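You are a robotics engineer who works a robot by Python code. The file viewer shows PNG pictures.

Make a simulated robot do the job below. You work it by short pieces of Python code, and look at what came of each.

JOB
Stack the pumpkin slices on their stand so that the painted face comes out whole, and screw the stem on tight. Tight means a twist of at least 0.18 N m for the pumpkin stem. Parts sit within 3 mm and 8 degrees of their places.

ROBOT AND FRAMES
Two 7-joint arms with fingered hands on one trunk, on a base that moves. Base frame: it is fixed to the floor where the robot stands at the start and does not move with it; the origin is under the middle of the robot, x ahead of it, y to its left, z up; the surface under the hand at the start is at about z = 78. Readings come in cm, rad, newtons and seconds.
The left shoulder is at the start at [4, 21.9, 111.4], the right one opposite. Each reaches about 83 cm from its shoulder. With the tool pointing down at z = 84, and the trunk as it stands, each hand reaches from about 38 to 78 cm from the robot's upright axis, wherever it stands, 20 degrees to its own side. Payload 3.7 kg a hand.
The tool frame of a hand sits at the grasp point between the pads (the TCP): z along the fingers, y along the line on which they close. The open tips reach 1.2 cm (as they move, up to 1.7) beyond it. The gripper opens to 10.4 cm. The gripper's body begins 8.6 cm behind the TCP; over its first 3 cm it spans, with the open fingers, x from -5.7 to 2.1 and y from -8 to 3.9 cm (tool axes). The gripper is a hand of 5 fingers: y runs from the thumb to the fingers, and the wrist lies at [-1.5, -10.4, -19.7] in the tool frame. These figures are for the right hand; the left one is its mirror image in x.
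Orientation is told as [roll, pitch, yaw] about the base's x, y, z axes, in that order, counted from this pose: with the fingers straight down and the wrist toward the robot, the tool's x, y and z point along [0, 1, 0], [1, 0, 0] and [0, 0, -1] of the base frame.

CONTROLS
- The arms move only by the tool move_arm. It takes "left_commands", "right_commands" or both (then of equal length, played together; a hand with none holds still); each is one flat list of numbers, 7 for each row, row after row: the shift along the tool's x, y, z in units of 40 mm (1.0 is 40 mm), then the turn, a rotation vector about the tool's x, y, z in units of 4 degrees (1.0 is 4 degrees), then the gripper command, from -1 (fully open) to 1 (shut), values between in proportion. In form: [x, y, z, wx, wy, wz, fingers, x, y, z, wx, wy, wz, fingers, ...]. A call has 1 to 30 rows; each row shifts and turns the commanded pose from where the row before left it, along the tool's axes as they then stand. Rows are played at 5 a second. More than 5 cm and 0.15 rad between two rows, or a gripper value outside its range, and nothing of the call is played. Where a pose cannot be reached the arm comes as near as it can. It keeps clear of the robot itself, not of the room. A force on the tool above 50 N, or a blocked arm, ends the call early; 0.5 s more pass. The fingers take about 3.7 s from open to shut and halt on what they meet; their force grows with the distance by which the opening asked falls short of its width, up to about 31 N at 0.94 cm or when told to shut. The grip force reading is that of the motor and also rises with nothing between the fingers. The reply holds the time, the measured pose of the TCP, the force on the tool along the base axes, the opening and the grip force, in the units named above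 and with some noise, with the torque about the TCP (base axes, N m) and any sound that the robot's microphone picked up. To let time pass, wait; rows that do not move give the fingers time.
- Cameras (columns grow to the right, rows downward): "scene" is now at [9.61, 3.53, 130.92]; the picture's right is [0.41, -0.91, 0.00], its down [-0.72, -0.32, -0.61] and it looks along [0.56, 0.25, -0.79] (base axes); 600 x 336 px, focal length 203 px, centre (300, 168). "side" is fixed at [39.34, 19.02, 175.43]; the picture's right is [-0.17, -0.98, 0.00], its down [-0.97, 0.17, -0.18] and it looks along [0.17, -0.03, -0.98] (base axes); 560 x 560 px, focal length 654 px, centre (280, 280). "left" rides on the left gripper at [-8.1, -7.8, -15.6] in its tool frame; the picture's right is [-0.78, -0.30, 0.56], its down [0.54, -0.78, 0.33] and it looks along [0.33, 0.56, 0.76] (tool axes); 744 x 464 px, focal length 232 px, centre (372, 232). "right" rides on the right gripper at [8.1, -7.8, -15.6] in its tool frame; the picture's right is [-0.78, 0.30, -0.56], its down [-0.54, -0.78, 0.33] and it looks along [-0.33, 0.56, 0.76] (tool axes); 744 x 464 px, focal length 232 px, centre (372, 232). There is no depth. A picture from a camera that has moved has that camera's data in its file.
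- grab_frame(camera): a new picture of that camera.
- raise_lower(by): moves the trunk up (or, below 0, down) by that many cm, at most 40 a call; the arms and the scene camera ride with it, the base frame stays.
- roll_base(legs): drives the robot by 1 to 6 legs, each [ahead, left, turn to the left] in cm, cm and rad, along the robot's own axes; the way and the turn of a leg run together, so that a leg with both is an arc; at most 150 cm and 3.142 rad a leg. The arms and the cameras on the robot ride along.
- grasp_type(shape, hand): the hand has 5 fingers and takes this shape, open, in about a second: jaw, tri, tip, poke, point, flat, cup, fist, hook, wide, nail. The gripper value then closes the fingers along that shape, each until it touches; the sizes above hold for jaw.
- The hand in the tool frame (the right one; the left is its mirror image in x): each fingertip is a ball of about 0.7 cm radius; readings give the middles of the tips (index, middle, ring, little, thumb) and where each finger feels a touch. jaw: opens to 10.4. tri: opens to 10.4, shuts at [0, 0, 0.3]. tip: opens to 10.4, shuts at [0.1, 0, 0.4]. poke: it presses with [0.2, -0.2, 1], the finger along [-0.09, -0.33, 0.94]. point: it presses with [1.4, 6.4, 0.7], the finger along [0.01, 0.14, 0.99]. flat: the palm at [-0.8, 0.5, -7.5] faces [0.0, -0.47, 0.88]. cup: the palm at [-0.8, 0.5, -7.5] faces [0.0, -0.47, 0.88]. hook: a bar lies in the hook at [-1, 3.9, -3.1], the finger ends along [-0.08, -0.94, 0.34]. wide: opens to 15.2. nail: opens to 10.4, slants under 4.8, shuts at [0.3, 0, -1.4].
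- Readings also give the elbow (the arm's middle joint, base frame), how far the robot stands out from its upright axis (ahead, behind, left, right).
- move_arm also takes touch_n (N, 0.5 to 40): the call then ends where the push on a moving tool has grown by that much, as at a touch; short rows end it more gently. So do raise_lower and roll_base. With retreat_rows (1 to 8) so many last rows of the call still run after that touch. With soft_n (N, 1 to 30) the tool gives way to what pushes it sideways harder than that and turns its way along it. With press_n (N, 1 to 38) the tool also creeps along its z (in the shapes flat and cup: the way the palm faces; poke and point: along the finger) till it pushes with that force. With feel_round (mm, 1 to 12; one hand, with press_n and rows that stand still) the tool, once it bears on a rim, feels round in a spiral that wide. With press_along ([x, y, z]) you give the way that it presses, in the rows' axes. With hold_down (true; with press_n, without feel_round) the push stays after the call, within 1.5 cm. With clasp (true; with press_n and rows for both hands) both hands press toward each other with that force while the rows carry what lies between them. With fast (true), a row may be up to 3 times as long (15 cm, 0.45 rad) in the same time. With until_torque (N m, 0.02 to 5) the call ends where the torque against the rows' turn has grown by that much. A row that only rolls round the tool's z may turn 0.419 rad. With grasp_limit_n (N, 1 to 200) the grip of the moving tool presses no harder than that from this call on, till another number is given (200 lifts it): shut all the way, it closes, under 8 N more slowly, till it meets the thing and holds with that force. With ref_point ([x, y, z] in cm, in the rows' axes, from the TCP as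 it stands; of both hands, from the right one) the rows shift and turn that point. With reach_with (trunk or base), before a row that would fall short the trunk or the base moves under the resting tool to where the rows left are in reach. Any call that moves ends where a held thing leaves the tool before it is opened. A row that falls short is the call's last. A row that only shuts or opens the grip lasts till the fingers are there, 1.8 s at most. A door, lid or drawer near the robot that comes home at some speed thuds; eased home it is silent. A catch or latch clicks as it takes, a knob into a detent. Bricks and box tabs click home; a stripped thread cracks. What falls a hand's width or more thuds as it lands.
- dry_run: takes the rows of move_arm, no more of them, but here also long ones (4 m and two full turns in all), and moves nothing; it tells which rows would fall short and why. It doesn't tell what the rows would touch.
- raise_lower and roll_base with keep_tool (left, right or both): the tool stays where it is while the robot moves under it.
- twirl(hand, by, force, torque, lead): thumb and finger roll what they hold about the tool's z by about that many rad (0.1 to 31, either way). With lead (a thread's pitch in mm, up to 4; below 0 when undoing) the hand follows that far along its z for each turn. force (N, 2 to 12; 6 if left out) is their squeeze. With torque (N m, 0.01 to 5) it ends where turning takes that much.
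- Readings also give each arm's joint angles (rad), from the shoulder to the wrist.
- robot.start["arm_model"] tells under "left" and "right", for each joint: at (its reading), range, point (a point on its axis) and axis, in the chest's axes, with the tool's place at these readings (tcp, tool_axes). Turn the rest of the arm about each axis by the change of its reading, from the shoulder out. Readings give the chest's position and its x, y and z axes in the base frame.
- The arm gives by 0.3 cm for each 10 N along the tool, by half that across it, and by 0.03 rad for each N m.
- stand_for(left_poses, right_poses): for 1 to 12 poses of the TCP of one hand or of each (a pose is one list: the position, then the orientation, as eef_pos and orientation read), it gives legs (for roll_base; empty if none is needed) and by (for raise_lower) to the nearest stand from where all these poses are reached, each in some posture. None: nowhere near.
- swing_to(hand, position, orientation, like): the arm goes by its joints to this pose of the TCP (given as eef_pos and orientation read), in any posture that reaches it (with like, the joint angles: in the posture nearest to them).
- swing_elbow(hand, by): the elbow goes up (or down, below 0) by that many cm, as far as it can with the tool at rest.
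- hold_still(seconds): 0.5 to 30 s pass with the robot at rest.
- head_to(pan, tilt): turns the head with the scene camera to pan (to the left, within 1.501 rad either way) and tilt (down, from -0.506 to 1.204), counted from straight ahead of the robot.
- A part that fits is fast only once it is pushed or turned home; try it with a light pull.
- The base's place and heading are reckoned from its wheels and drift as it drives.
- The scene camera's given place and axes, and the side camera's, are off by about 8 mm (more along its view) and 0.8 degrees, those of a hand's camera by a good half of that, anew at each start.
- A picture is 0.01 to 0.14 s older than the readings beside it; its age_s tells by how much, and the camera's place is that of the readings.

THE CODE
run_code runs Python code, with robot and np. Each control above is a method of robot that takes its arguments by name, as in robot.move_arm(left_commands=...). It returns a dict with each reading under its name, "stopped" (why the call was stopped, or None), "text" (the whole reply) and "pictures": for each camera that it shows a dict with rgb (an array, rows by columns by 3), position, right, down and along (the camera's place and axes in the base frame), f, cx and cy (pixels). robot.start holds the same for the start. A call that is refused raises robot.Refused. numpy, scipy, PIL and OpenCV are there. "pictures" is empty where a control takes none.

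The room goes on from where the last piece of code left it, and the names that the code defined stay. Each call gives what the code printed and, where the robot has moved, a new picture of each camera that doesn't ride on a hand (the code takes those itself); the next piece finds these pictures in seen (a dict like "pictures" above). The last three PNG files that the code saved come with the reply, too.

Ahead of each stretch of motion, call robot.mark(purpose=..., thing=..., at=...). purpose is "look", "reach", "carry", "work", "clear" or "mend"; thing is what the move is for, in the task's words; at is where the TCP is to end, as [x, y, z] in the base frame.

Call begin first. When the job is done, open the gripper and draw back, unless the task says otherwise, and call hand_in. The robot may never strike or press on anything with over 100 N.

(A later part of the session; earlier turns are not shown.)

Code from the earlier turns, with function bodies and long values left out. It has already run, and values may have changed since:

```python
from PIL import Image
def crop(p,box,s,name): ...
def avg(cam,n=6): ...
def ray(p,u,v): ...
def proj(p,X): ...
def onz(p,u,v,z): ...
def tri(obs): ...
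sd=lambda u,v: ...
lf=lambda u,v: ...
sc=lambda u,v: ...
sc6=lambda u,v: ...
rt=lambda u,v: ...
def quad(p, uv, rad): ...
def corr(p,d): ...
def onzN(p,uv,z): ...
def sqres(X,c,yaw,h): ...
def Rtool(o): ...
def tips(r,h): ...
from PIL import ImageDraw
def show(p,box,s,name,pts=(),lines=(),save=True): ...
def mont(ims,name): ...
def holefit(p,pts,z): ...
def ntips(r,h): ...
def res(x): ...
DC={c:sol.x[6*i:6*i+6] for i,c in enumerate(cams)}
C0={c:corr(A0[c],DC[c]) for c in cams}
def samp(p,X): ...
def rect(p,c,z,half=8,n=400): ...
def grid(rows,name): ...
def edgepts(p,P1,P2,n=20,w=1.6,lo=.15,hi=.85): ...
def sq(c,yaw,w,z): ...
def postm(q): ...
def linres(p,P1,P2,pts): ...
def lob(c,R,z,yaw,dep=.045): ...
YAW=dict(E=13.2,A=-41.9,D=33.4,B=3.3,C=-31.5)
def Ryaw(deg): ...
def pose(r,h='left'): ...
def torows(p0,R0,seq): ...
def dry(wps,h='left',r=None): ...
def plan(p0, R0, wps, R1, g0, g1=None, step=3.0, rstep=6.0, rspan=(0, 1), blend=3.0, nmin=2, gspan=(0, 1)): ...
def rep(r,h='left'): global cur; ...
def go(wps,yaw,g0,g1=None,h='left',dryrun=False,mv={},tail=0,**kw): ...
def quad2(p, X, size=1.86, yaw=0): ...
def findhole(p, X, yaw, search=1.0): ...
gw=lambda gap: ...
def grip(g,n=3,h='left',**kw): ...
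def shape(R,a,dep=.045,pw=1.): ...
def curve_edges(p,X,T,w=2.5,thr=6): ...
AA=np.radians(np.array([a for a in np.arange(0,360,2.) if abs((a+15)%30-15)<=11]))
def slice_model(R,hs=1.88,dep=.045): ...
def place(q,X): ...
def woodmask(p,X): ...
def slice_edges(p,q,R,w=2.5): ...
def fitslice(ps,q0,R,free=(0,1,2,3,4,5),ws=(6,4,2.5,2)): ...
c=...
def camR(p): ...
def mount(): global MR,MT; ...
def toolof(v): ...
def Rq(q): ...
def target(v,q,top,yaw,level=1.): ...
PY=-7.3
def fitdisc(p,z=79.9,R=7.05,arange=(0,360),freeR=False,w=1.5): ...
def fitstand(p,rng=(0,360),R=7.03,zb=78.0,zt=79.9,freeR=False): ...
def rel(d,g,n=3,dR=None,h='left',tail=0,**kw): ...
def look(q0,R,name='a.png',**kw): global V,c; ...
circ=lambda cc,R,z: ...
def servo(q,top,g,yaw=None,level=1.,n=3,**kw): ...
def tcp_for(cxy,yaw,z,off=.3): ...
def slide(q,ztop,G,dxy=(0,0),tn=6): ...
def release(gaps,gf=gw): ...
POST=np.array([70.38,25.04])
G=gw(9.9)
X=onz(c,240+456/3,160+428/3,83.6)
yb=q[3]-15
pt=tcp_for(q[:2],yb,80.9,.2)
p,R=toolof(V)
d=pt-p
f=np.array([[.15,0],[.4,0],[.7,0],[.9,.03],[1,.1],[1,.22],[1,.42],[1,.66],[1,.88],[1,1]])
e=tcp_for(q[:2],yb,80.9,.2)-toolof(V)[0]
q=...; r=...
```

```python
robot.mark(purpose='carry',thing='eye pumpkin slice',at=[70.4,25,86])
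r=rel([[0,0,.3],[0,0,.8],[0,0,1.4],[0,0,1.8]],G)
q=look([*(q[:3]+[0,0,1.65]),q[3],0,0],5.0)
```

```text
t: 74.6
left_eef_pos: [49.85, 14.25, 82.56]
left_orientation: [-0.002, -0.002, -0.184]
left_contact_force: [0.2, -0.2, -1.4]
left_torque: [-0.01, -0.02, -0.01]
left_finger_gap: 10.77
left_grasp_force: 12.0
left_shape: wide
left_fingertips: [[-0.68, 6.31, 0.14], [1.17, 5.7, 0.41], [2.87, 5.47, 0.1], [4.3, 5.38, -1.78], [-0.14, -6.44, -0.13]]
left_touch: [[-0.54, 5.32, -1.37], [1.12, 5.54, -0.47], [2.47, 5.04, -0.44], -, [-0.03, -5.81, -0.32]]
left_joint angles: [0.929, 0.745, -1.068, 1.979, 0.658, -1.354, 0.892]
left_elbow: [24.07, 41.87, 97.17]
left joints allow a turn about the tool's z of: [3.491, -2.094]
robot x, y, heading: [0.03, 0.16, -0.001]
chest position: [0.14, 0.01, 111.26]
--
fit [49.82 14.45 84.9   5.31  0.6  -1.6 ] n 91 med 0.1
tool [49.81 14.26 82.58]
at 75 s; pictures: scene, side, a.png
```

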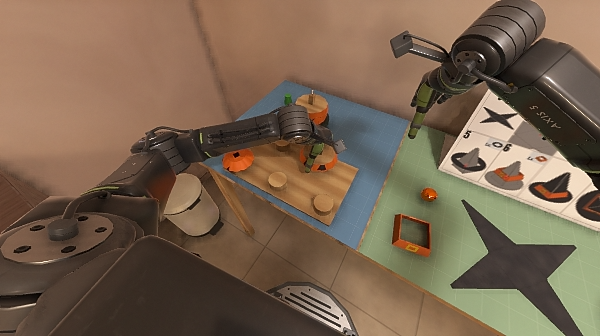

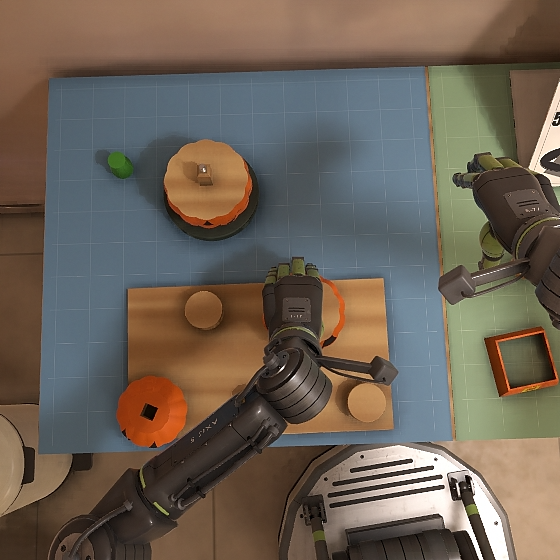

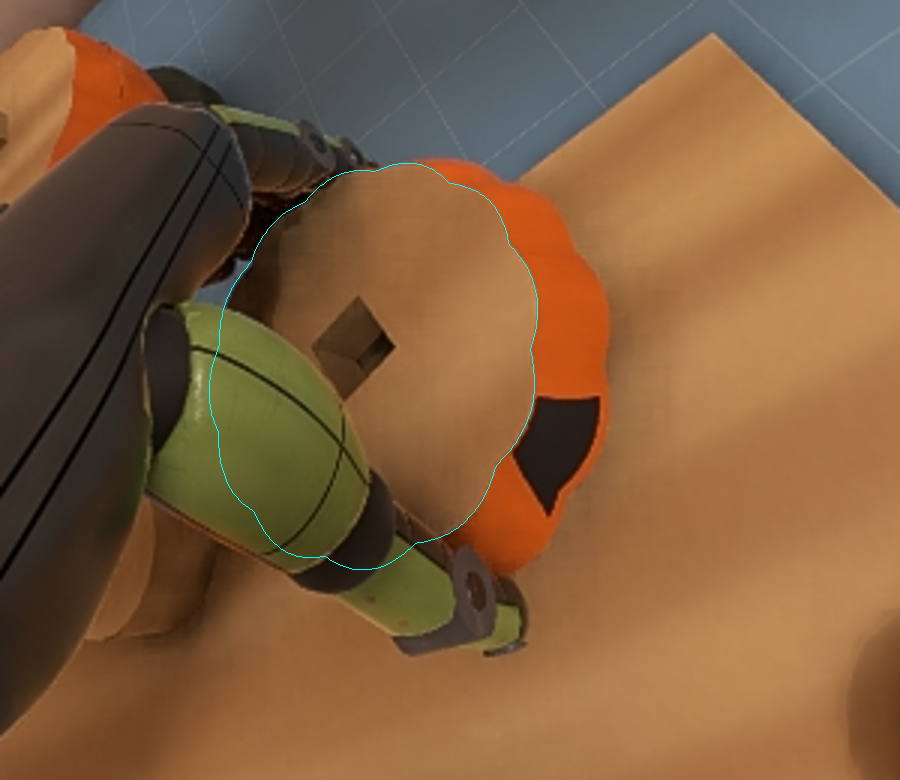

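```python
def inhand(q):
    p,R=toolof(V);return np.r_[R.T@(q[:3]-p),np.degrees(R.T@Rq(q)[:,2])[:2]]
h0=inhand(q);rep(robot.hold_still(seconds=1.0));q=look(q,5.0);h1=inhand(q);print(h0.round(2),h1.round(2))
if abs(h1[2]-h0[2])<.035 and np.abs(h1[3:]-h0[3:]).max()<.5:
    pt,Rt=target(V,q,[*POST,94.2],PY);print(pt)
    wps=[[51,15.2,92.5],[66,22.7,93.7],pt];kw=dict(blend=[8,3],step=2.2)
    t=go(wps,Rt,G,dryrun=True,**kw);print(t)
    if 'every row' in t[1]:
        r=go(wps,Rt,G,**kw)
        q=look([*POST,94.2,PY,0,0],5.0);print(inhand(q).round(2))
        qb=fitstand(c,(150,300),R=7.15)
```

```text
t: 75.6
left_eef_pos: [49.85, 14.24, 82.55]
left_orientation: [-0.002, -0.002, -0.184]
left_contact_force: [-0.2, -0.3, -1.5]
left_mean force: [-0.23, -0.12, -0.99]
left_torque: [0.03, -0.01, 0.04]
left_finger_gap: 10.81
left_grasp_force: 12.3
left_shape: wide
left_fingertips: [[-0.58, 6.33, 0.06], [1.17, 5.7, 0.41], [2.64, 5.38, 0.13], [4.3, 5.38, -1.78], [-0.14, -6.44, -0.13]]
left_touch: [[-0.63, 5.19, -1.31], [0.98, 5.43, -0.37], [2.5, 4.95, -0.58], -, [0.02, -5.98, -0.43]]
left_joint angles: [0.929, 0.744, -1.068, 1.979, 0.658, -1.354, 0.892]
left_elbow: [24.07, 41.87, 97.17]
robot x, y, heading: [0.03, 0.16, -0.001]
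chest position: [0.14, 0.02, 111.26]
--
fit [49.78 14.46 84.84  5.75  1.81 -1.63] n 90 med 0.11
tool [49.8  14.24 82.57]
[ 0.18 -0.02 -2.32 -1.03 -1.33] [ 0.2  -0.06 -2.27 -2.24 -1.13]
at 76 s; pictures: scene, side, a.png
```

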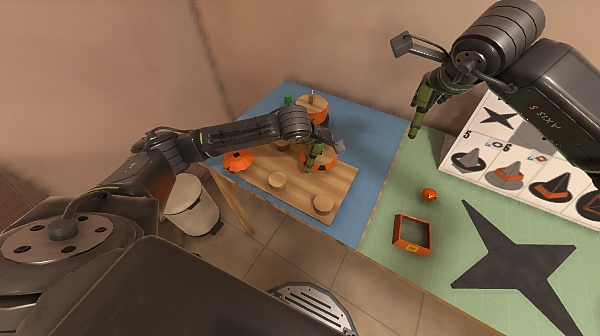

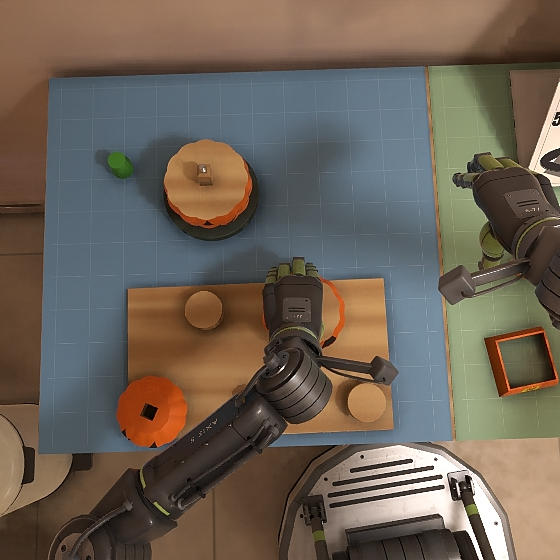

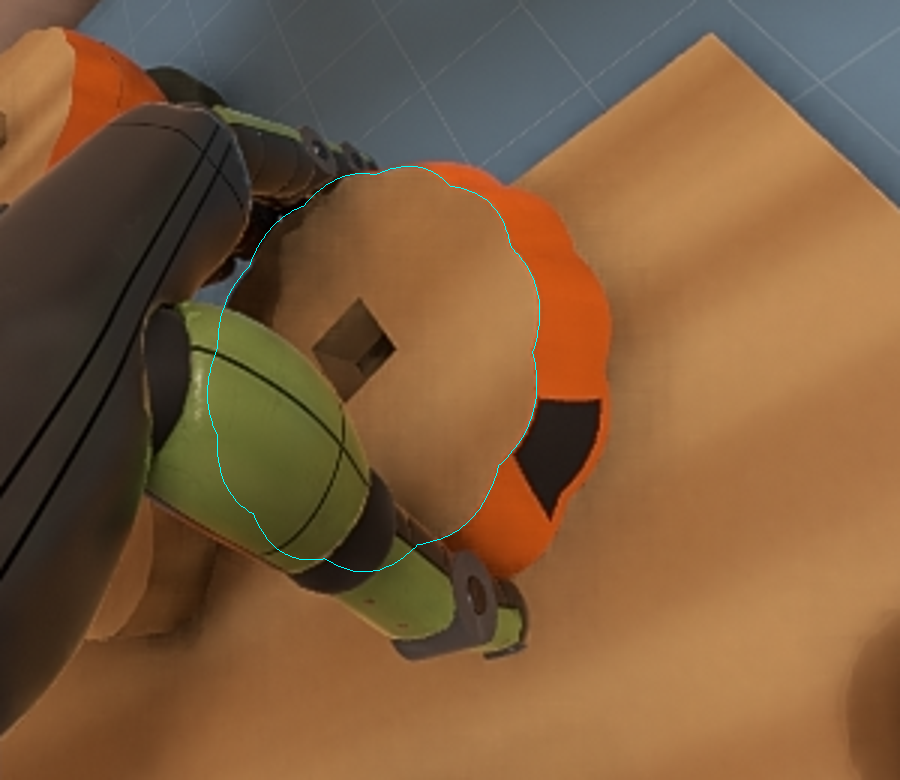

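```python
robot.mark(purpose='mend',thing='eye pumpkin slice',at=[51.2,13.2,81.9])
r=rel([1.3,-1.05,-.6],G,n=5)
q=look([*(q[:3]+[1.3,-1.05,-.65]),*q[3:]],5.0);print(inhand(q).round(2))
# finger profile from the first scene picture
p,R=pose(robot.start)
gy=np.linspace(-10,10,800);gz=np.linspace(-12,3,600);Z,Y=np.meshgrid(gz,gy,indexing='ij')
im=Image.fromarray(samp(C0['scene'],p+np.stack([0*Y-.4,Y,Z],-1)@R.T).astype(np.uint8));d=ImageDraw.Draw(im)
for y in range(-10,11):
    for z in range(-12,4): d.point([(y+10)*40,(z+12)*40],fill=(0,255,255))
im.save('b.png')
```

```text
t: 76.8
left_eef_pos: [51.16, 13.23, 82.01]
left_orientation: [-0.002, -0.002, -0.186]
left_contact_force: [0.7, 0.5, -1.5]
left_torque: [0.01, -0.04, 0.01]
left_finger_gap: 10.81
left_grasp_force: 11.9
left_shape: wide
left_fingertips: [[-0.58, 6.33, 0.06], [1.17, 5.7, 0.41], [2.74, 5.34, 0.18], [4.3, 5.38, -1.78], [-0.14, -6.44, -0.13]]
left_touch: [[-0.42, 5.19, -1.35], [0.97, 5.4, -0.38], [2.52, 5.0, -0.44], -, [0.06, -5.94, -0.37]]
left_joint angles: [0.939, 0.693, -1.079, 1.913, 0.644, -1.346, 0.878]
left_elbow: [25.23, 40.68, 97.02]
left joints allow a turn about the tool's z of: [3.491, -2.269]
robot x, y, heading: [0.03, 0.16, -0.001]
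chest position: [0.15, -0.0, 111.26]
--
fit [51.19 13.52 84.31  5.49  1.42 -1.28] n 90 med 0.1
tool [51.22 13.31 82.02]
[ 0.2  -0.07 -2.29 -1.73 -0.91]
at 77 s; pictures: scene, side, a.png, b.png
```

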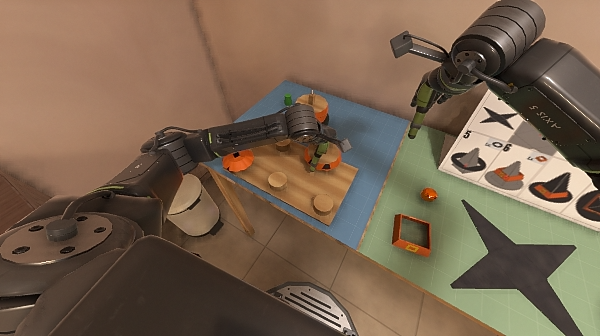

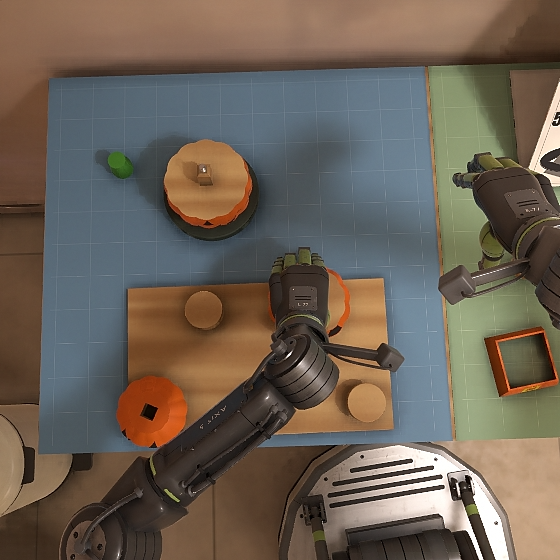

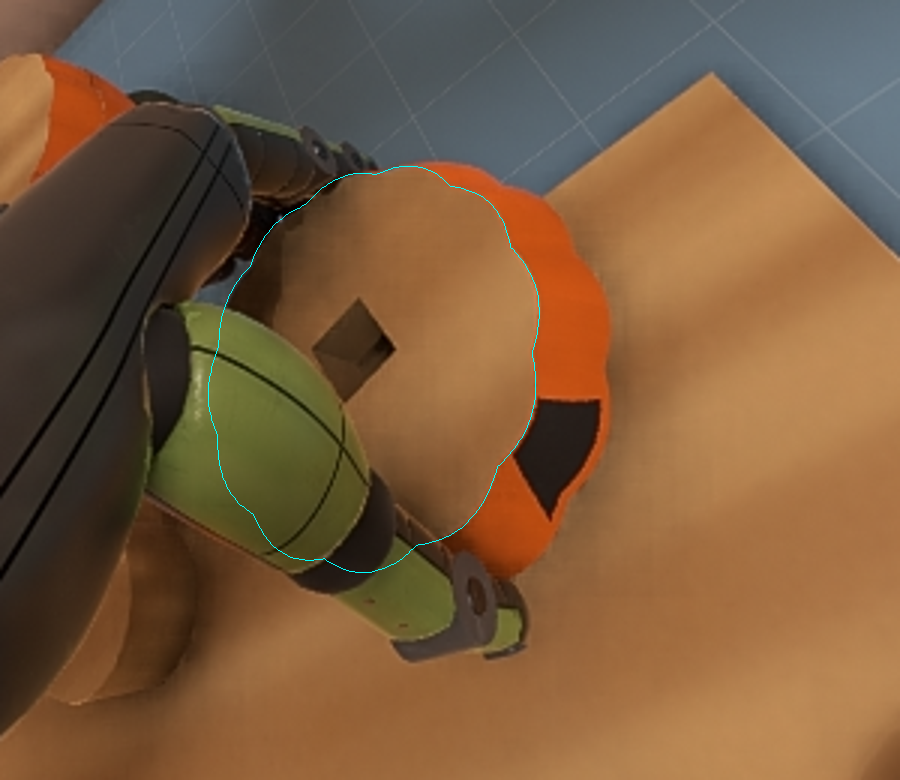

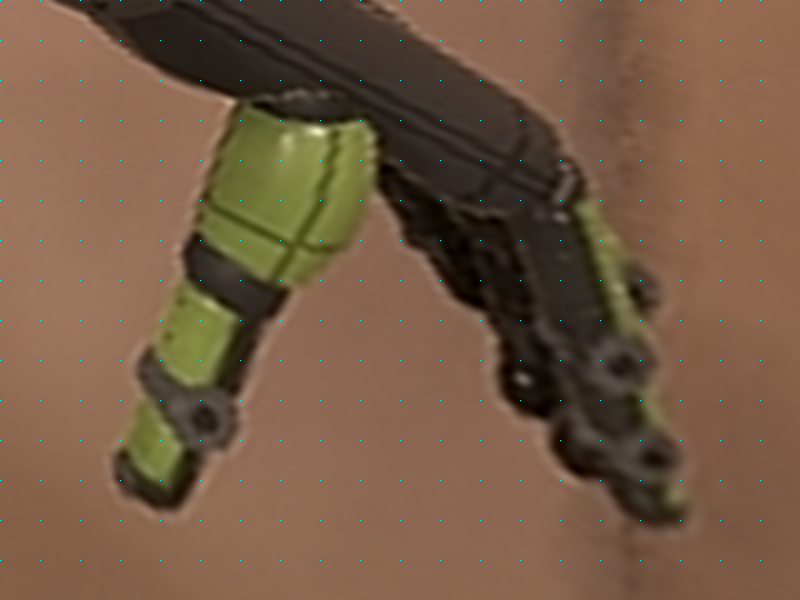

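```python
robot.mark(purpose='carry',thing='eye pumpkin slice',at=[70.4,24.8,86])
qm=q.copy();qm[4:]=[1.5,-1.1]
pt,Rt=target(V,qm,[*POST,94.2],PY);print(pt)
wps=[[52.5,14,92.5],[66,22.3,93.4],pt];kw=dict(blend=[8,3],step=2.0)
t=go(wps,Rt,G,dryrun=True,**kw);print(t)
if 'every row' in t[1]:
    r=go(wps,Rt,G,**kw)
    q=look([*POST,94.2,PY,0,0],5.0);print(inhand(q).round(2))
    qb=fitstand(c,(150,300),R=7.15)
    if r['stopped'] is None and np.linalg.norm(q[:2]-POST)<.6 and max(abs(q[4:]))<3:
        r=servo(q,[*POST,92.05],G,level=.7,touch_n=4)
        q=look([*POST,92.05,PY,0,0],5.0);print(inhand(q).round(2))
        show(c,(335,250,385,300),12,'b.png',lines=[circ(POST,.3,91.4)])
```

```text
[70.31105021 24.77762247 91.9129208 ]
(17, 'every row is in reach\nleft fingertips at the last pose, as now bent (base frame): [[75.9, 21.7, 91.8], [76.0, 23.5, 91.5], [76.2, 25.1, 91.7], [77.0, 26.6, 93.5], [64.4, 27.2, 92.2]]')
t: 80.7
left_eef_pos: [70.42, 24.69, 92.03]
left_orientation: [-0.03, 0.013, -0.407]
left_contact_force: [0.7, -0.1, -0.4]
left_torque: [0.03, -0.01, 0.0]
left_finger_gap: 10.76
left_grasp_force: 11.9
left_shape: wide
left_fingertips: [[-0.57, 6.32, 0.09], [1.15, 5.61, 0.4], [2.74, 5.34, 0.18], [4.3, 5.38, -1.78], [-0.13, -6.54, -0.09]]
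left_touch: [[-0.48, 5.06, -1.31], [0.99, 5.42, -0.32], [2.55, 4.92, -0.41], -, [-0.03, -5.98, -0.38]]
left_joint angles: [1.358, 0.445, -0.899, 0.764, 1.169, -1.192, -0.223]
left_elbow: [32.74, 34.35, 106.55]
left joints allow a turn about the tool's z of: [0.175, -1.396]
robot x, y, heading: [0.03, 0.16, -0.001]
chest position: [0.28, 0.08, 111.27]
--
fit [70.25 25.03 94.5  -7.13  0.67 -0.55] n 93 med 0.11
tool [70.22 24.73 92.26]
[ 0.22 -0.12 -2.25 -2.55 -1.02]
stand [70.27 24.92  7.15] 73 0.28
d [ 0.11 -0.   -2.45]
t: 82.5
left_eef_pos: [70.63, 24.69, 89.49]
left_orientation: [-0.037, 0.022, -0.413]
left_contact_force: [0.5, -0.2, -0.9]
left_torque: [-0.01, 0.03, 0.02]
left_finger_gap: 10.88
left_grasp_force: 11.5
left_shape: wide
left_fingertips: [[-0.53, 6.15, 0.08], [1.2, 5.68, 0.42], [2.74, 5.34, 0.18], [4.3, 5.38, -1.78], [-0.13, -6.54, -0.09]]
left_touch: [[-0.5, 5.19, -1.21], [1.14, 5.36, -0.39], [2.48, 4.87, -0.45], -, [-0.05, -6.02, -0.47]]
left_joint angles: [1.325, 0.426, -0.89, 0.719, 1.175, -1.155, -0.267]
left_elbow: [32.9, 33.53, 105.36]
left joints allow a turn about the tool's z of: [0.175, -1.396]
robot x, y, heading: [0.03, 0.16, -0.001]
chest position: [0.28, 0.08, 111.27]
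--
fit [70.33 25.02 91.87 -7.23  0.64  0.07] n 94 med 0.12
tool [70.28 24.72 89.61]
[ 0.21 -0.12 -2.28 -2.69 -0.8 ]
at 83 s; pictures: scene, side, a.png, b.png
```

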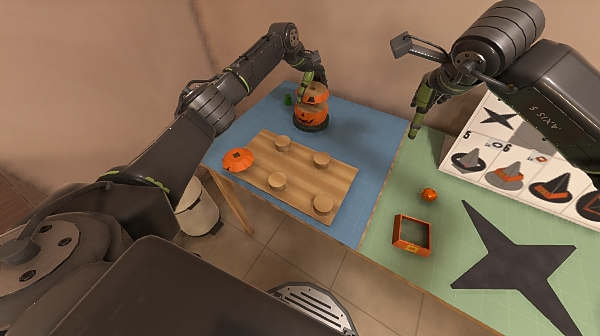

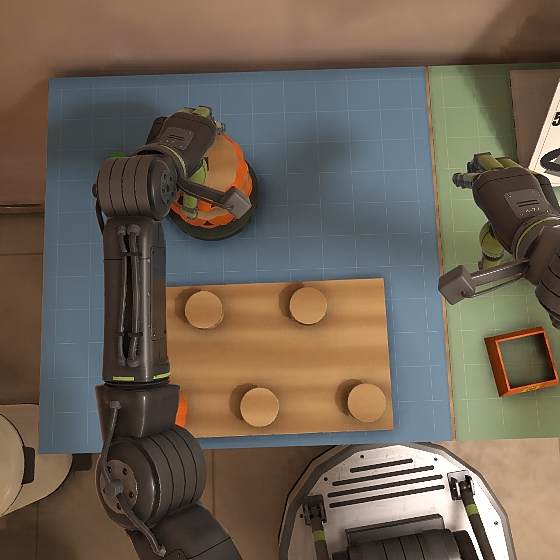

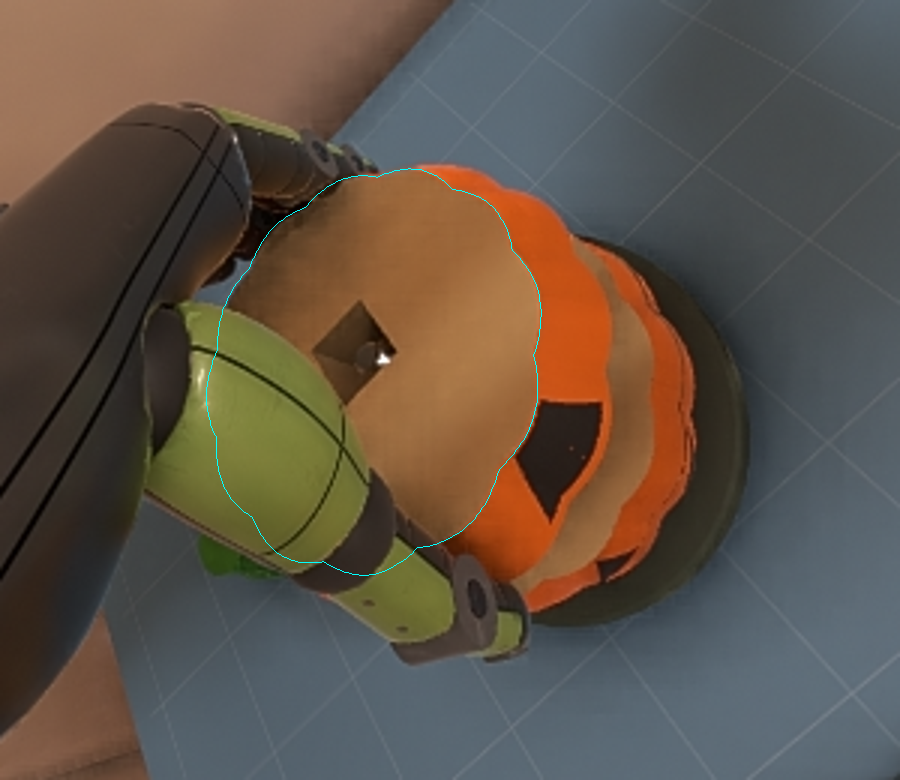

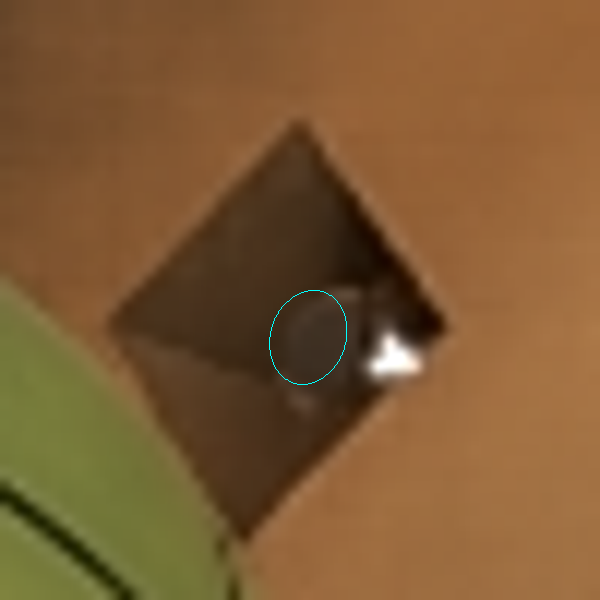

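```python
dz=np.array([.25,.55,.9,1.4,2.1,2.8,3.2,3.45])
r=rel(np.stack([0*dz-.03,0*dz-.06,-dz],1),G,touch_n=4)
q=look([*POST,r['left_eef_pos'][2]+2.4,PY,0,0],5.0)
```

```text
t: 85.0
left_eef_pos: [70.46, 24.68, 86.37]
left_orientation: [-0.036, 0.011, -0.416]
left_contact_force: [0.0, -0.2, -1.0]
left_torque: [-0.06, -0.12, -0.05]
left_finger_gap: 10.78
left_grasp_force: 11.7
left_shape: wide
left_fingertips: [[-0.53, 6.15, 0.08], [1.12, 5.79, 0.37], [2.74, 5.34, 0.18], [4.3, 5.38, -1.78], [-0.05, -6.42, -0.1]]
left_touch: [[-0.45, 5.09, -1.27], [1.11, 5.3, 0.52], [2.48, 4.96, 0.08], -, [-0.02, -5.98, -0.27]]
left_joint angles: [1.269, 0.421, -0.88, 0.71, 1.168, -1.094, -0.291]
left_elbow: [32.76, 33.52, 103.58]
left joints allow a turn about the tool's z of: [0.175, -1.396]
robot x, y, heading: [0.03, 0.16, -0.001]
chest position: [0.26, 0.06, 111.27]
stopped in row 8 (left hand): the force on the tool changed by as much as was asked; the commanded pose now lies on the row's line, as far along as the tool got
--
fit [70.52 25.1  88.61 -7.91  0.33 -0.88] n 87 med 0.12
tool [70.47 24.77 86.45]
at 85 s; pictures: scene, side, a.png
```

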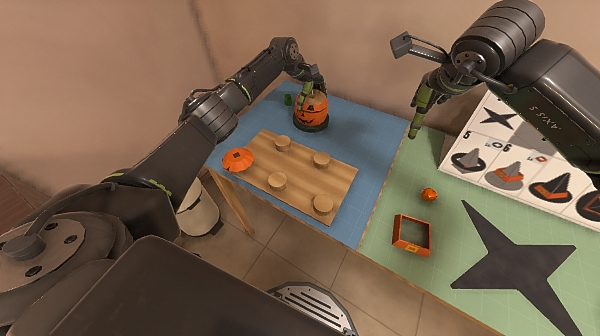

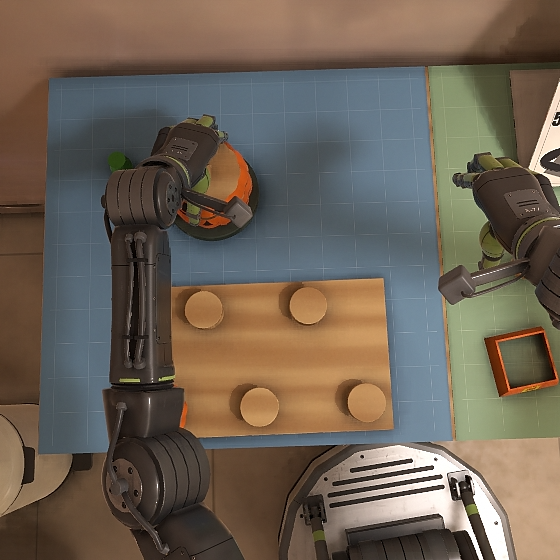

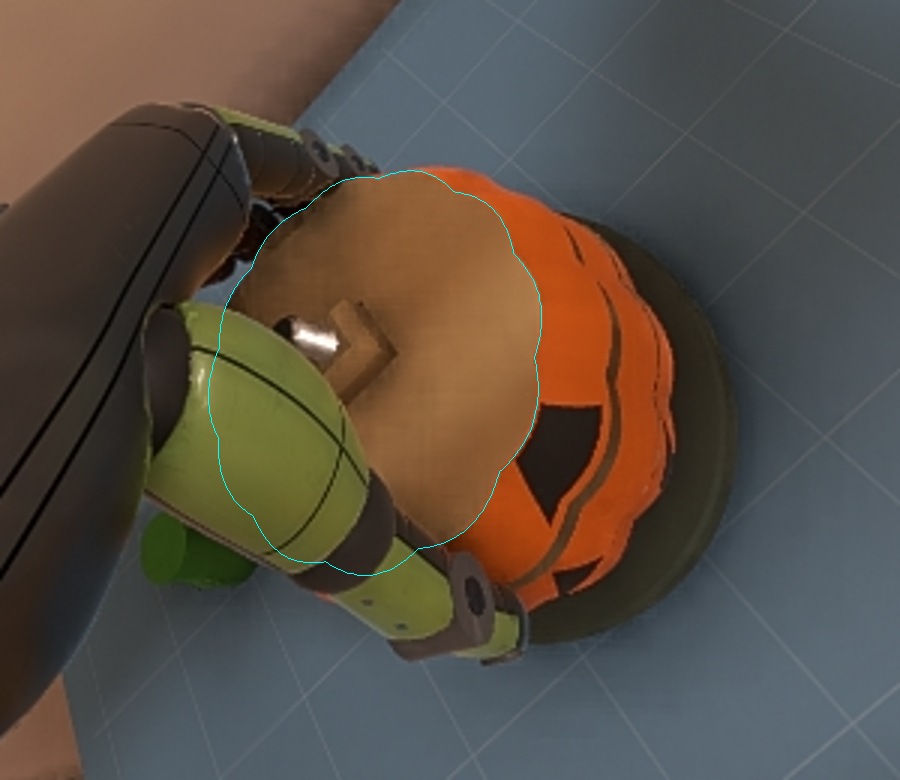

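```python
robot.mark(purpose='clear',thing='eye pumpkin slice',at=[70.4,24.8,93])
release((11.2,12.2,13.2))
q=look([*POST,87.95,PY,0,0],5.0,'b.png')
_sm=slice_model
def slice_model(R,hs=1.88,dep=.045):
    X,T=_sm(abs(R),hs,dep)
    if R<0: X[:len(AA),2]=-2
    return X,T
def slice_edges(p,q,R,w=2.5):
    X,T=slice_model(R);Xw=place(q,X);Tw=place(q,X+T)-Xw
    e,nn,ok=curve_edges(p,Xw,Tw,w)
    inn=X.copy();n=len(AA);inn[:n,:2]*=(abs(R)-.45)/abs(R);inn[n:]*=1.4
    return e,nn,ok&woodmask(p,place(q,inn))
yc=-16.5;pa=tcp_for([39.65,37.68],yc,85,.2)
wps=[[70.4,24.8,94],[pa[0]+3,pa[1]-1,94],pa];kw=dict(blend=[3.5,10],rspan=(.15,.9),step=3.2,gspan=(.2,.8))
t=go(wps,yc,gw(13.2),gw(11.8),dryrun=True,**kw);print(t)
if 'every row' in t[1] and abs(q[2]-87.95)<.2:
    robot.mark(purpose='reach',thing='top pumpkin slice',at=[pa[0],pa[1],81.1])
    r=go(wps,yc,gw(13.2),gw(11.8),**kw)
    q=look([39.65,37.68,83.55,YAW['C'],0,0],-5.0)
    show(corr(avg('scene'),DC['scene']),(275,80,345,140),14,'c.png')
```

```text
t: 86.5
left_eef_pos: [70.5, 24.72, 86.55]
left_orientation: [-0.044, 0.018, -0.406]
left_contact_force: [0.0, -0.9, -0.1]
left_mean force: [0.48, -0.23, 0.11]
left_torque: [-0.01, -0.02, -0.05]
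left_finger_gap: 13.2
left_grasp_force: 0.0
left_shape: wide
left_fingertips: [[-0.6, 7.2, -0.66], [1.12, 7.28, -0.53], [2.79, 7.38, -0.94], [4.25, 6.9, -2.79], [-0.09, -7.37, -0.61]]
left_joint angles: [1.274, 0.419, -0.88, 0.7, 1.168, -1.103, -0.284]
left_elbow: [32.38, 33.53, 103.98]
left joints allow a turn about the tool's z of: [0.175, -1.396]
robot x, y, heading: [0.03, 0.16, -0.001]
chest position: [0.26, 0.08, 111.27]
--
fit [70.33 25.01 87.86 -7.65 -0.51 -0.3 ] n 119 med 0.16
tool [70.36 24.7  86.4 ]
(16, 'every row is in reach\nleft fingertips at the last pose, as now bent (base frame): [[46.3, 35.0, 85.6], [46.9, 36.6, 85.5], [47.4, 38.2, 85.9], [47.4, 39.7, 87.8], [32.5, 39.7, 85.5]]')
t: 90.7
left_eef_pos: [39.62, 37.64, 84.68]
left_orientation: [-0.003, 0.002, -0.299]
left_contact_force: [-0.2, 0.3, -0.1]
left_torque: [0.0, 0.0, 0.02]
left_finger_gap: 11.66
left_grasp_force: 0.1
left_shape: wide
left_fingertips: [[-0.59, 6.58, -0.01], [1.1, 6.6, -0.04], [2.75, 6.72, -0.41], [4.28, 6.01, -2.17], [-0.08, -6.55, -0.27]]
left_joint angles: [0.552, 1.66, -0.846, 2.115, 1.283, -0.656, 0.321]
left_elbow: [4.36, 53.61, 113.11]
left joints allow a turn about the tool's z of: [3.316, -2.443]
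robot x, y, heading: [0.03, 0.16, -0.001]
chest position: [0.22, 0.18, 111.29]
--
fit [ 39.63  37.68  83.38 -31.5   -0.13  -0.1 ] n 162 med 0.13
tool [39.43 37.71 84.6 ]
at 91 s; pictures: scene, side, b.png, a.png, c.png
```

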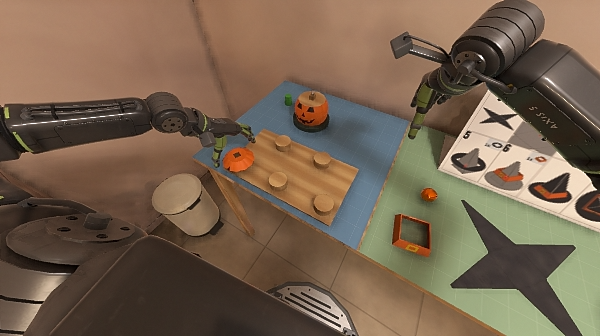

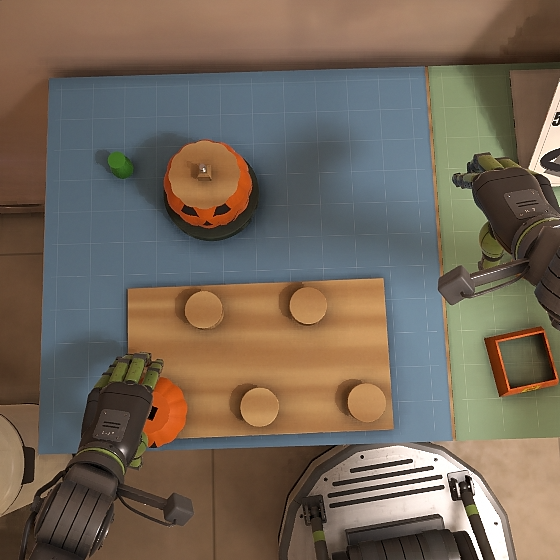

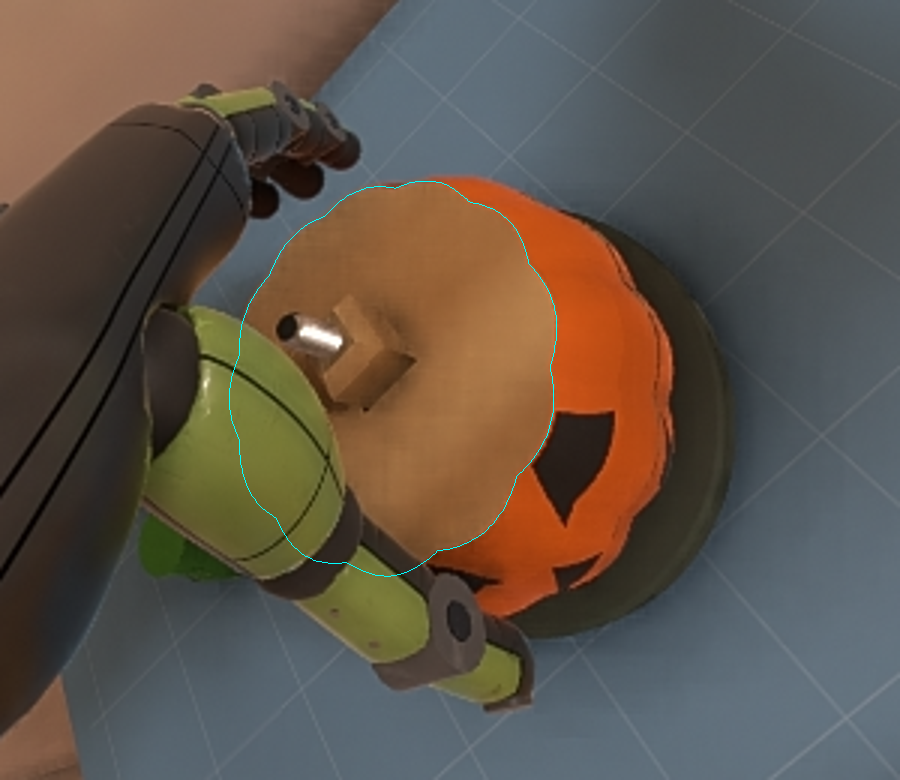

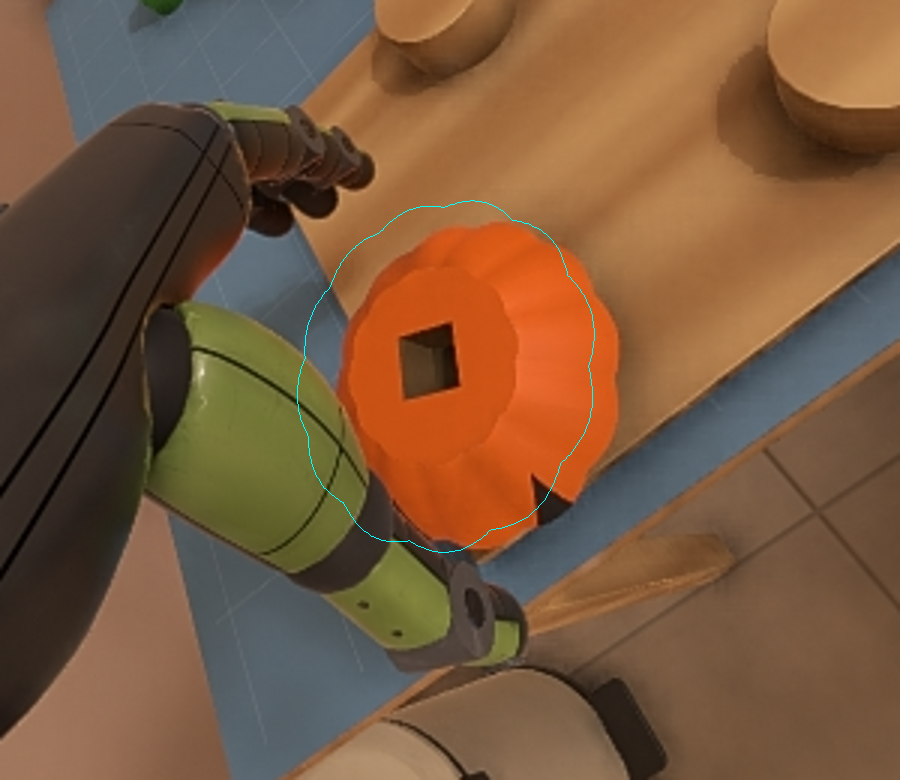

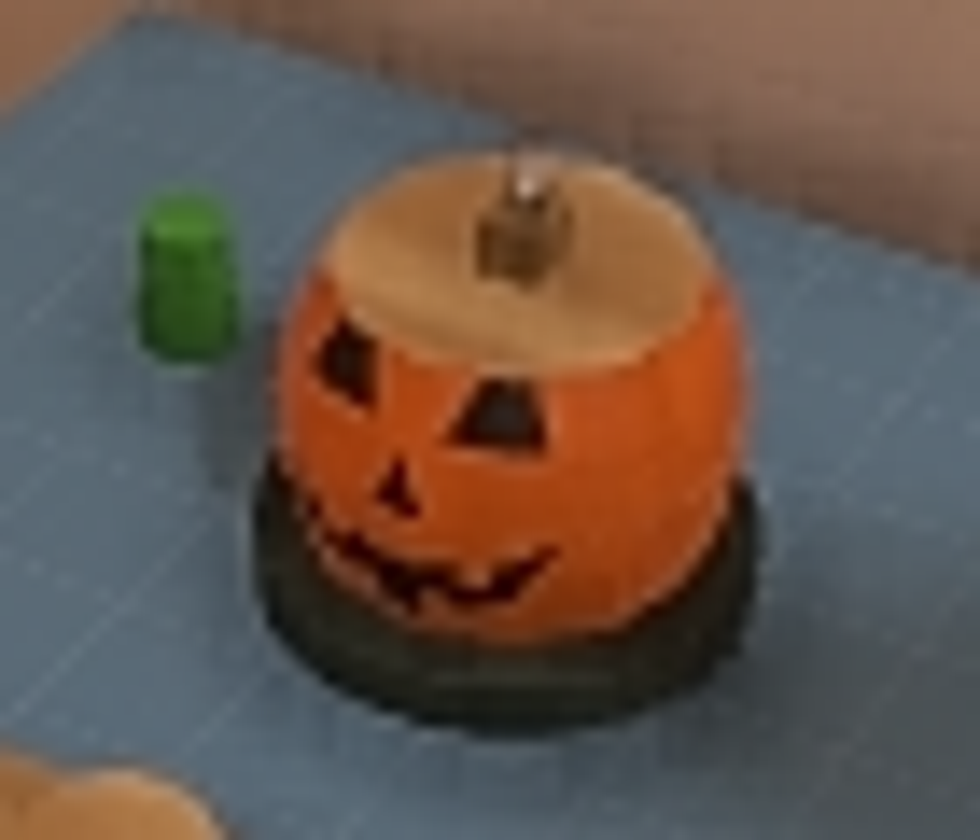

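```python
def look(q0,R,name='a.png',**kw):
    global V,c
    V=avg('left',3);c=corr(V,DC['left']);q=fitslice([c],q0,R,**kw);print('tool',toolof(V)[0].round(2))
    show(c,(240,160,540,420),3,name,lines=[place(q,shape(abs(R),np.radians(np.arange(361.)))-[0,0,2*(R<0)])]);return q
d=tcp_for(q[:2],yc,80.82,.25)-toolof(V)[0];print(d)
r=rel(np.outer([.25,.65,.9,1],d),gw(11.3))
G=gw(8.2)
r=grip(G,4,grasp_limit_n=10)
q=look(q,-5.0);print(inhand(q).round(2))
if 8.4<r['left_finger_gap']<10.2 and inhand(q)[2]<-2.25:
    robot.mark(purpose='carry',thing='top pumpkin slice',at=[70.4,25,88.4])
    r=rel([[0,0,.3],[0,0,.6],[0,0,.9],[0,0,1.2],[0,0,1.5]],G)
    q=look([*(q[:3]+[0,0,1.3]),*q[3:]],-5.0);print(inhand(q).round(2))
```

```text
[ 0.12982033 -0.26868247 -3.77869562]
t: 92.0
left_eef_pos: [39.67, 37.46, 81.07]
left_orientation: [0.003, -0.002, -0.288]
left_contact_force: [0.0, 0.7, 0.9]
left_torque: [0.0, -0.02, -0.03]
left_finger_gap: 11.28
left_grasp_force: 0.2
left_shape: wide
left_fingertips: [[-0.56, 6.38, -0.05], [1.07, 6.28, 0.2], [2.75, 6.44, -0.18], [4.28, 6.01, -2.17], [0.01, -6.49, -0.1]]
left_joint angles: [0.501, 1.606, -0.897, 2.087, 1.131, -0.595, 0.407]
left_elbow: [5.17, 53.63, 111.32]
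left joints allow a turn about the tool's z of: [0.0, -2.443]
robot x, y, heading: [0.03, 0.16, -0.001]
chest position: [0.23, 0.19, 111.29]
--
t: 93.5
left_eef_pos: [39.72, 37.27, 81.29]
left_orientation: [0.005, -0.002, -0.288]
left_contact_force: [-0.3, 0.5, 2.2]
left_mean force: [-0.02, 0.05, 1.04]
left_torque: [0.03, 0.08, 0.0]
left_finger_gap: 8.59
left_grasp_force: 10.5
left_shape: wide
left_fingertips: [[-0.69, 4.81, 0.39], [1.13, 4.35, 0.42], [2.7, 4.2, 0.07], [4.25, 4.3, -1.36], [0.02, -5.66, 0.17]]
left_touch: [[-0.72, 4.56, -0.64], [0.98, 4.48, -0.69], [2.41, 4.12, -0.66], -, [-0.04, -4.99, -0.21]]
left_joint angles: [0.503, 1.604, -0.894, 2.089, 1.138, -0.602, 0.403]
left_elbow: [5.17, 53.63, 111.32]
left joints allow a turn about the tool's z of: [0.0, -2.443]
robot x, y, heading: [0.03, 0.16, -0.001]
chest position: [0.19, 0.17, 111.3]
--
fit [ 39.46  37.72  83.85 -32.81   0.54  -3.41] n 109 med 0.14
tool [39.62 37.45 81.35]
[ 0.22 -0.23 -2.5  -1.37 -3.08]
t: 94.9
left_eef_pos: [39.75, 37.34, 82.64]
left_orientation: [0.003, -0.002, -0.288]
left_contact_force: [-0.2, 0.1, -0.1]
left_torque: [0.01, 0.01, 0.01]
left_finger_gap: 8.59
left_grasp_force: 10.2
left_shape: wide
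left_fingertips: [[-0.62, 4.81, 0.27], [1.13, 4.35, 0.42], [2.7, 4.2, 0.07], [4.25, 4.3, -1.36], [-0.03, -5.59, 0.3]]
left_touch: [[-0.71, 4.44, -0.64], [0.87, 4.55, -0.69], [2.42, 4.12, -0.81], -, [-0.06, -5.03, -0.05]]
left_joint angles: [0.518, 1.628, -0.874, 2.107, 1.18, -0.62, 0.387]
left_elbow: [5.17, 53.75, 112.25]
left joints allow a turn about the tool's z of: [3.316, -2.443]
robot x, y, heading: [0.03, 0.16, -0.001]
chest position: [0.22, 0.18, 111.29]
--
fit [ 39.42  37.6   85.08 -32.69   1.17  -4.1 ] n 112 med 0.1
tool [39.56 37.38 82.69]
[ 0.18 -0.2  -2.4  -2.2  -3.5 ]
at 95 s; pictures: scene, side, a.png
```

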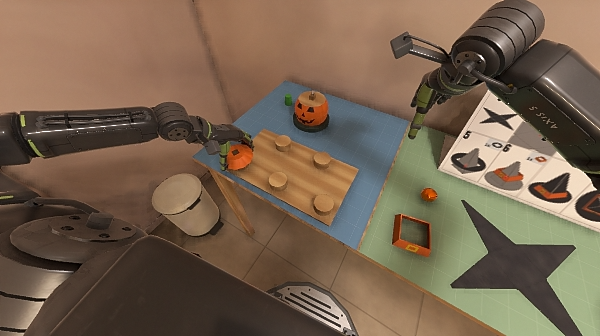

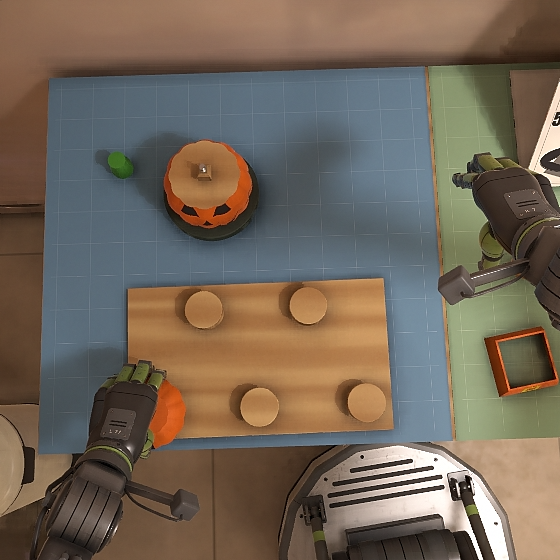

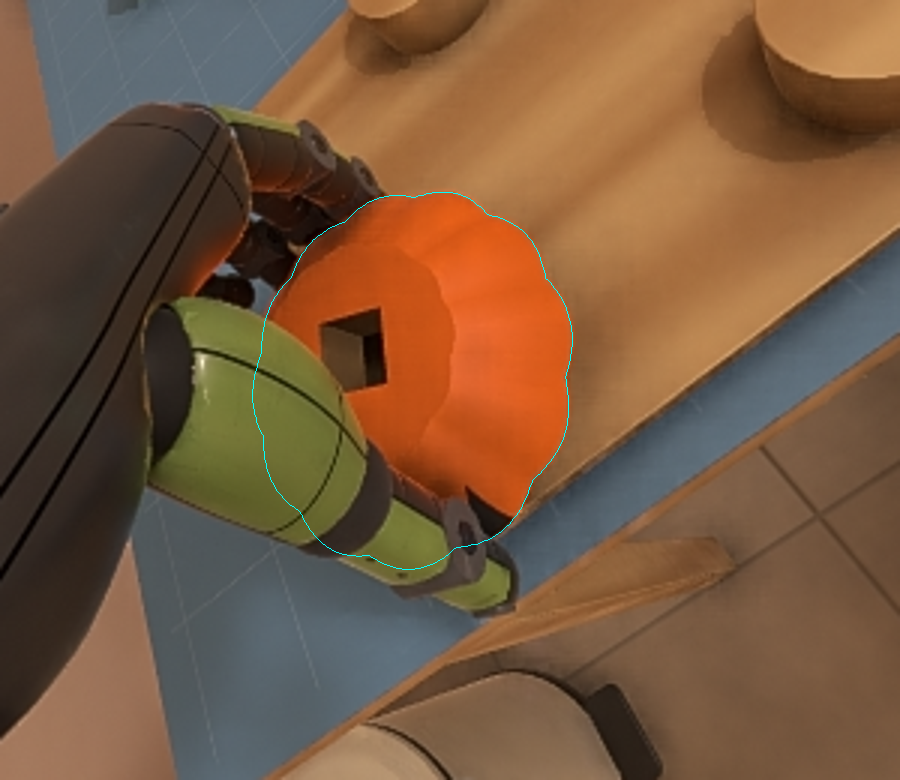

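```python
Vp=V;h0=inhand(q);rep(robot.hold_still(seconds=0.8));q=look(q,-5.0);h1=inhand(q);print(h0.round(2),h1.round(2))
df=np.clip(128+3*(V['rgb'].astype(int)-Vp['rgb']),0,255).astype(np.uint8);crop(df,(240,160,540,420),3,'b.png')
```

```text
t: 95.7
left_eef_pos: [39.76, 37.34, 82.63]
left_orientation: [0.003, -0.002, -0.288]
left_contact_force: [0.6, 0.1, -0.2]
left_mean force: [0.32, 0.01, -0.61]
left_torque: [0.01, 0.04, -0.02]
left_finger_gap: 8.55
left_grasp_force: 9.8
left_shape: wide
left_fingertips: [[-0.62, 4.81, 0.27], [1.13, 4.35, 0.42], [2.7, 4.2, 0.07], [4.25, 4.3, -1.36], [-0.06, -5.69, 0.32]]
left_touch: [[-0.59, 4.47, -0.71], [0.95, 4.53, -0.69], [2.52, 4.09, -0.75], -, [-0.02, -5.03, -0.2]]
left_joint angles: [0.518, 1.628, -0.874, 2.107, 1.18, -0.62, 0.387]
left_elbow: [5.17, 53.75, 112.25]
robot x, y, heading: [0.03, 0.16, -0.001]
chest position: [0.23, 0.19, 111.29]
--
fit [ 39.42  37.63  85.1  -32.72   1.01  -4.  ] n 112 med 0.12
tool [39.57 37.37 82.68]
[ 0.18 -0.2  -2.4  -2.2  -3.5 ] [ 0.21 -0.22 -2.42 -2.03 -3.44]
at 96 s; pictures: scene, side, a.png, b.png
```

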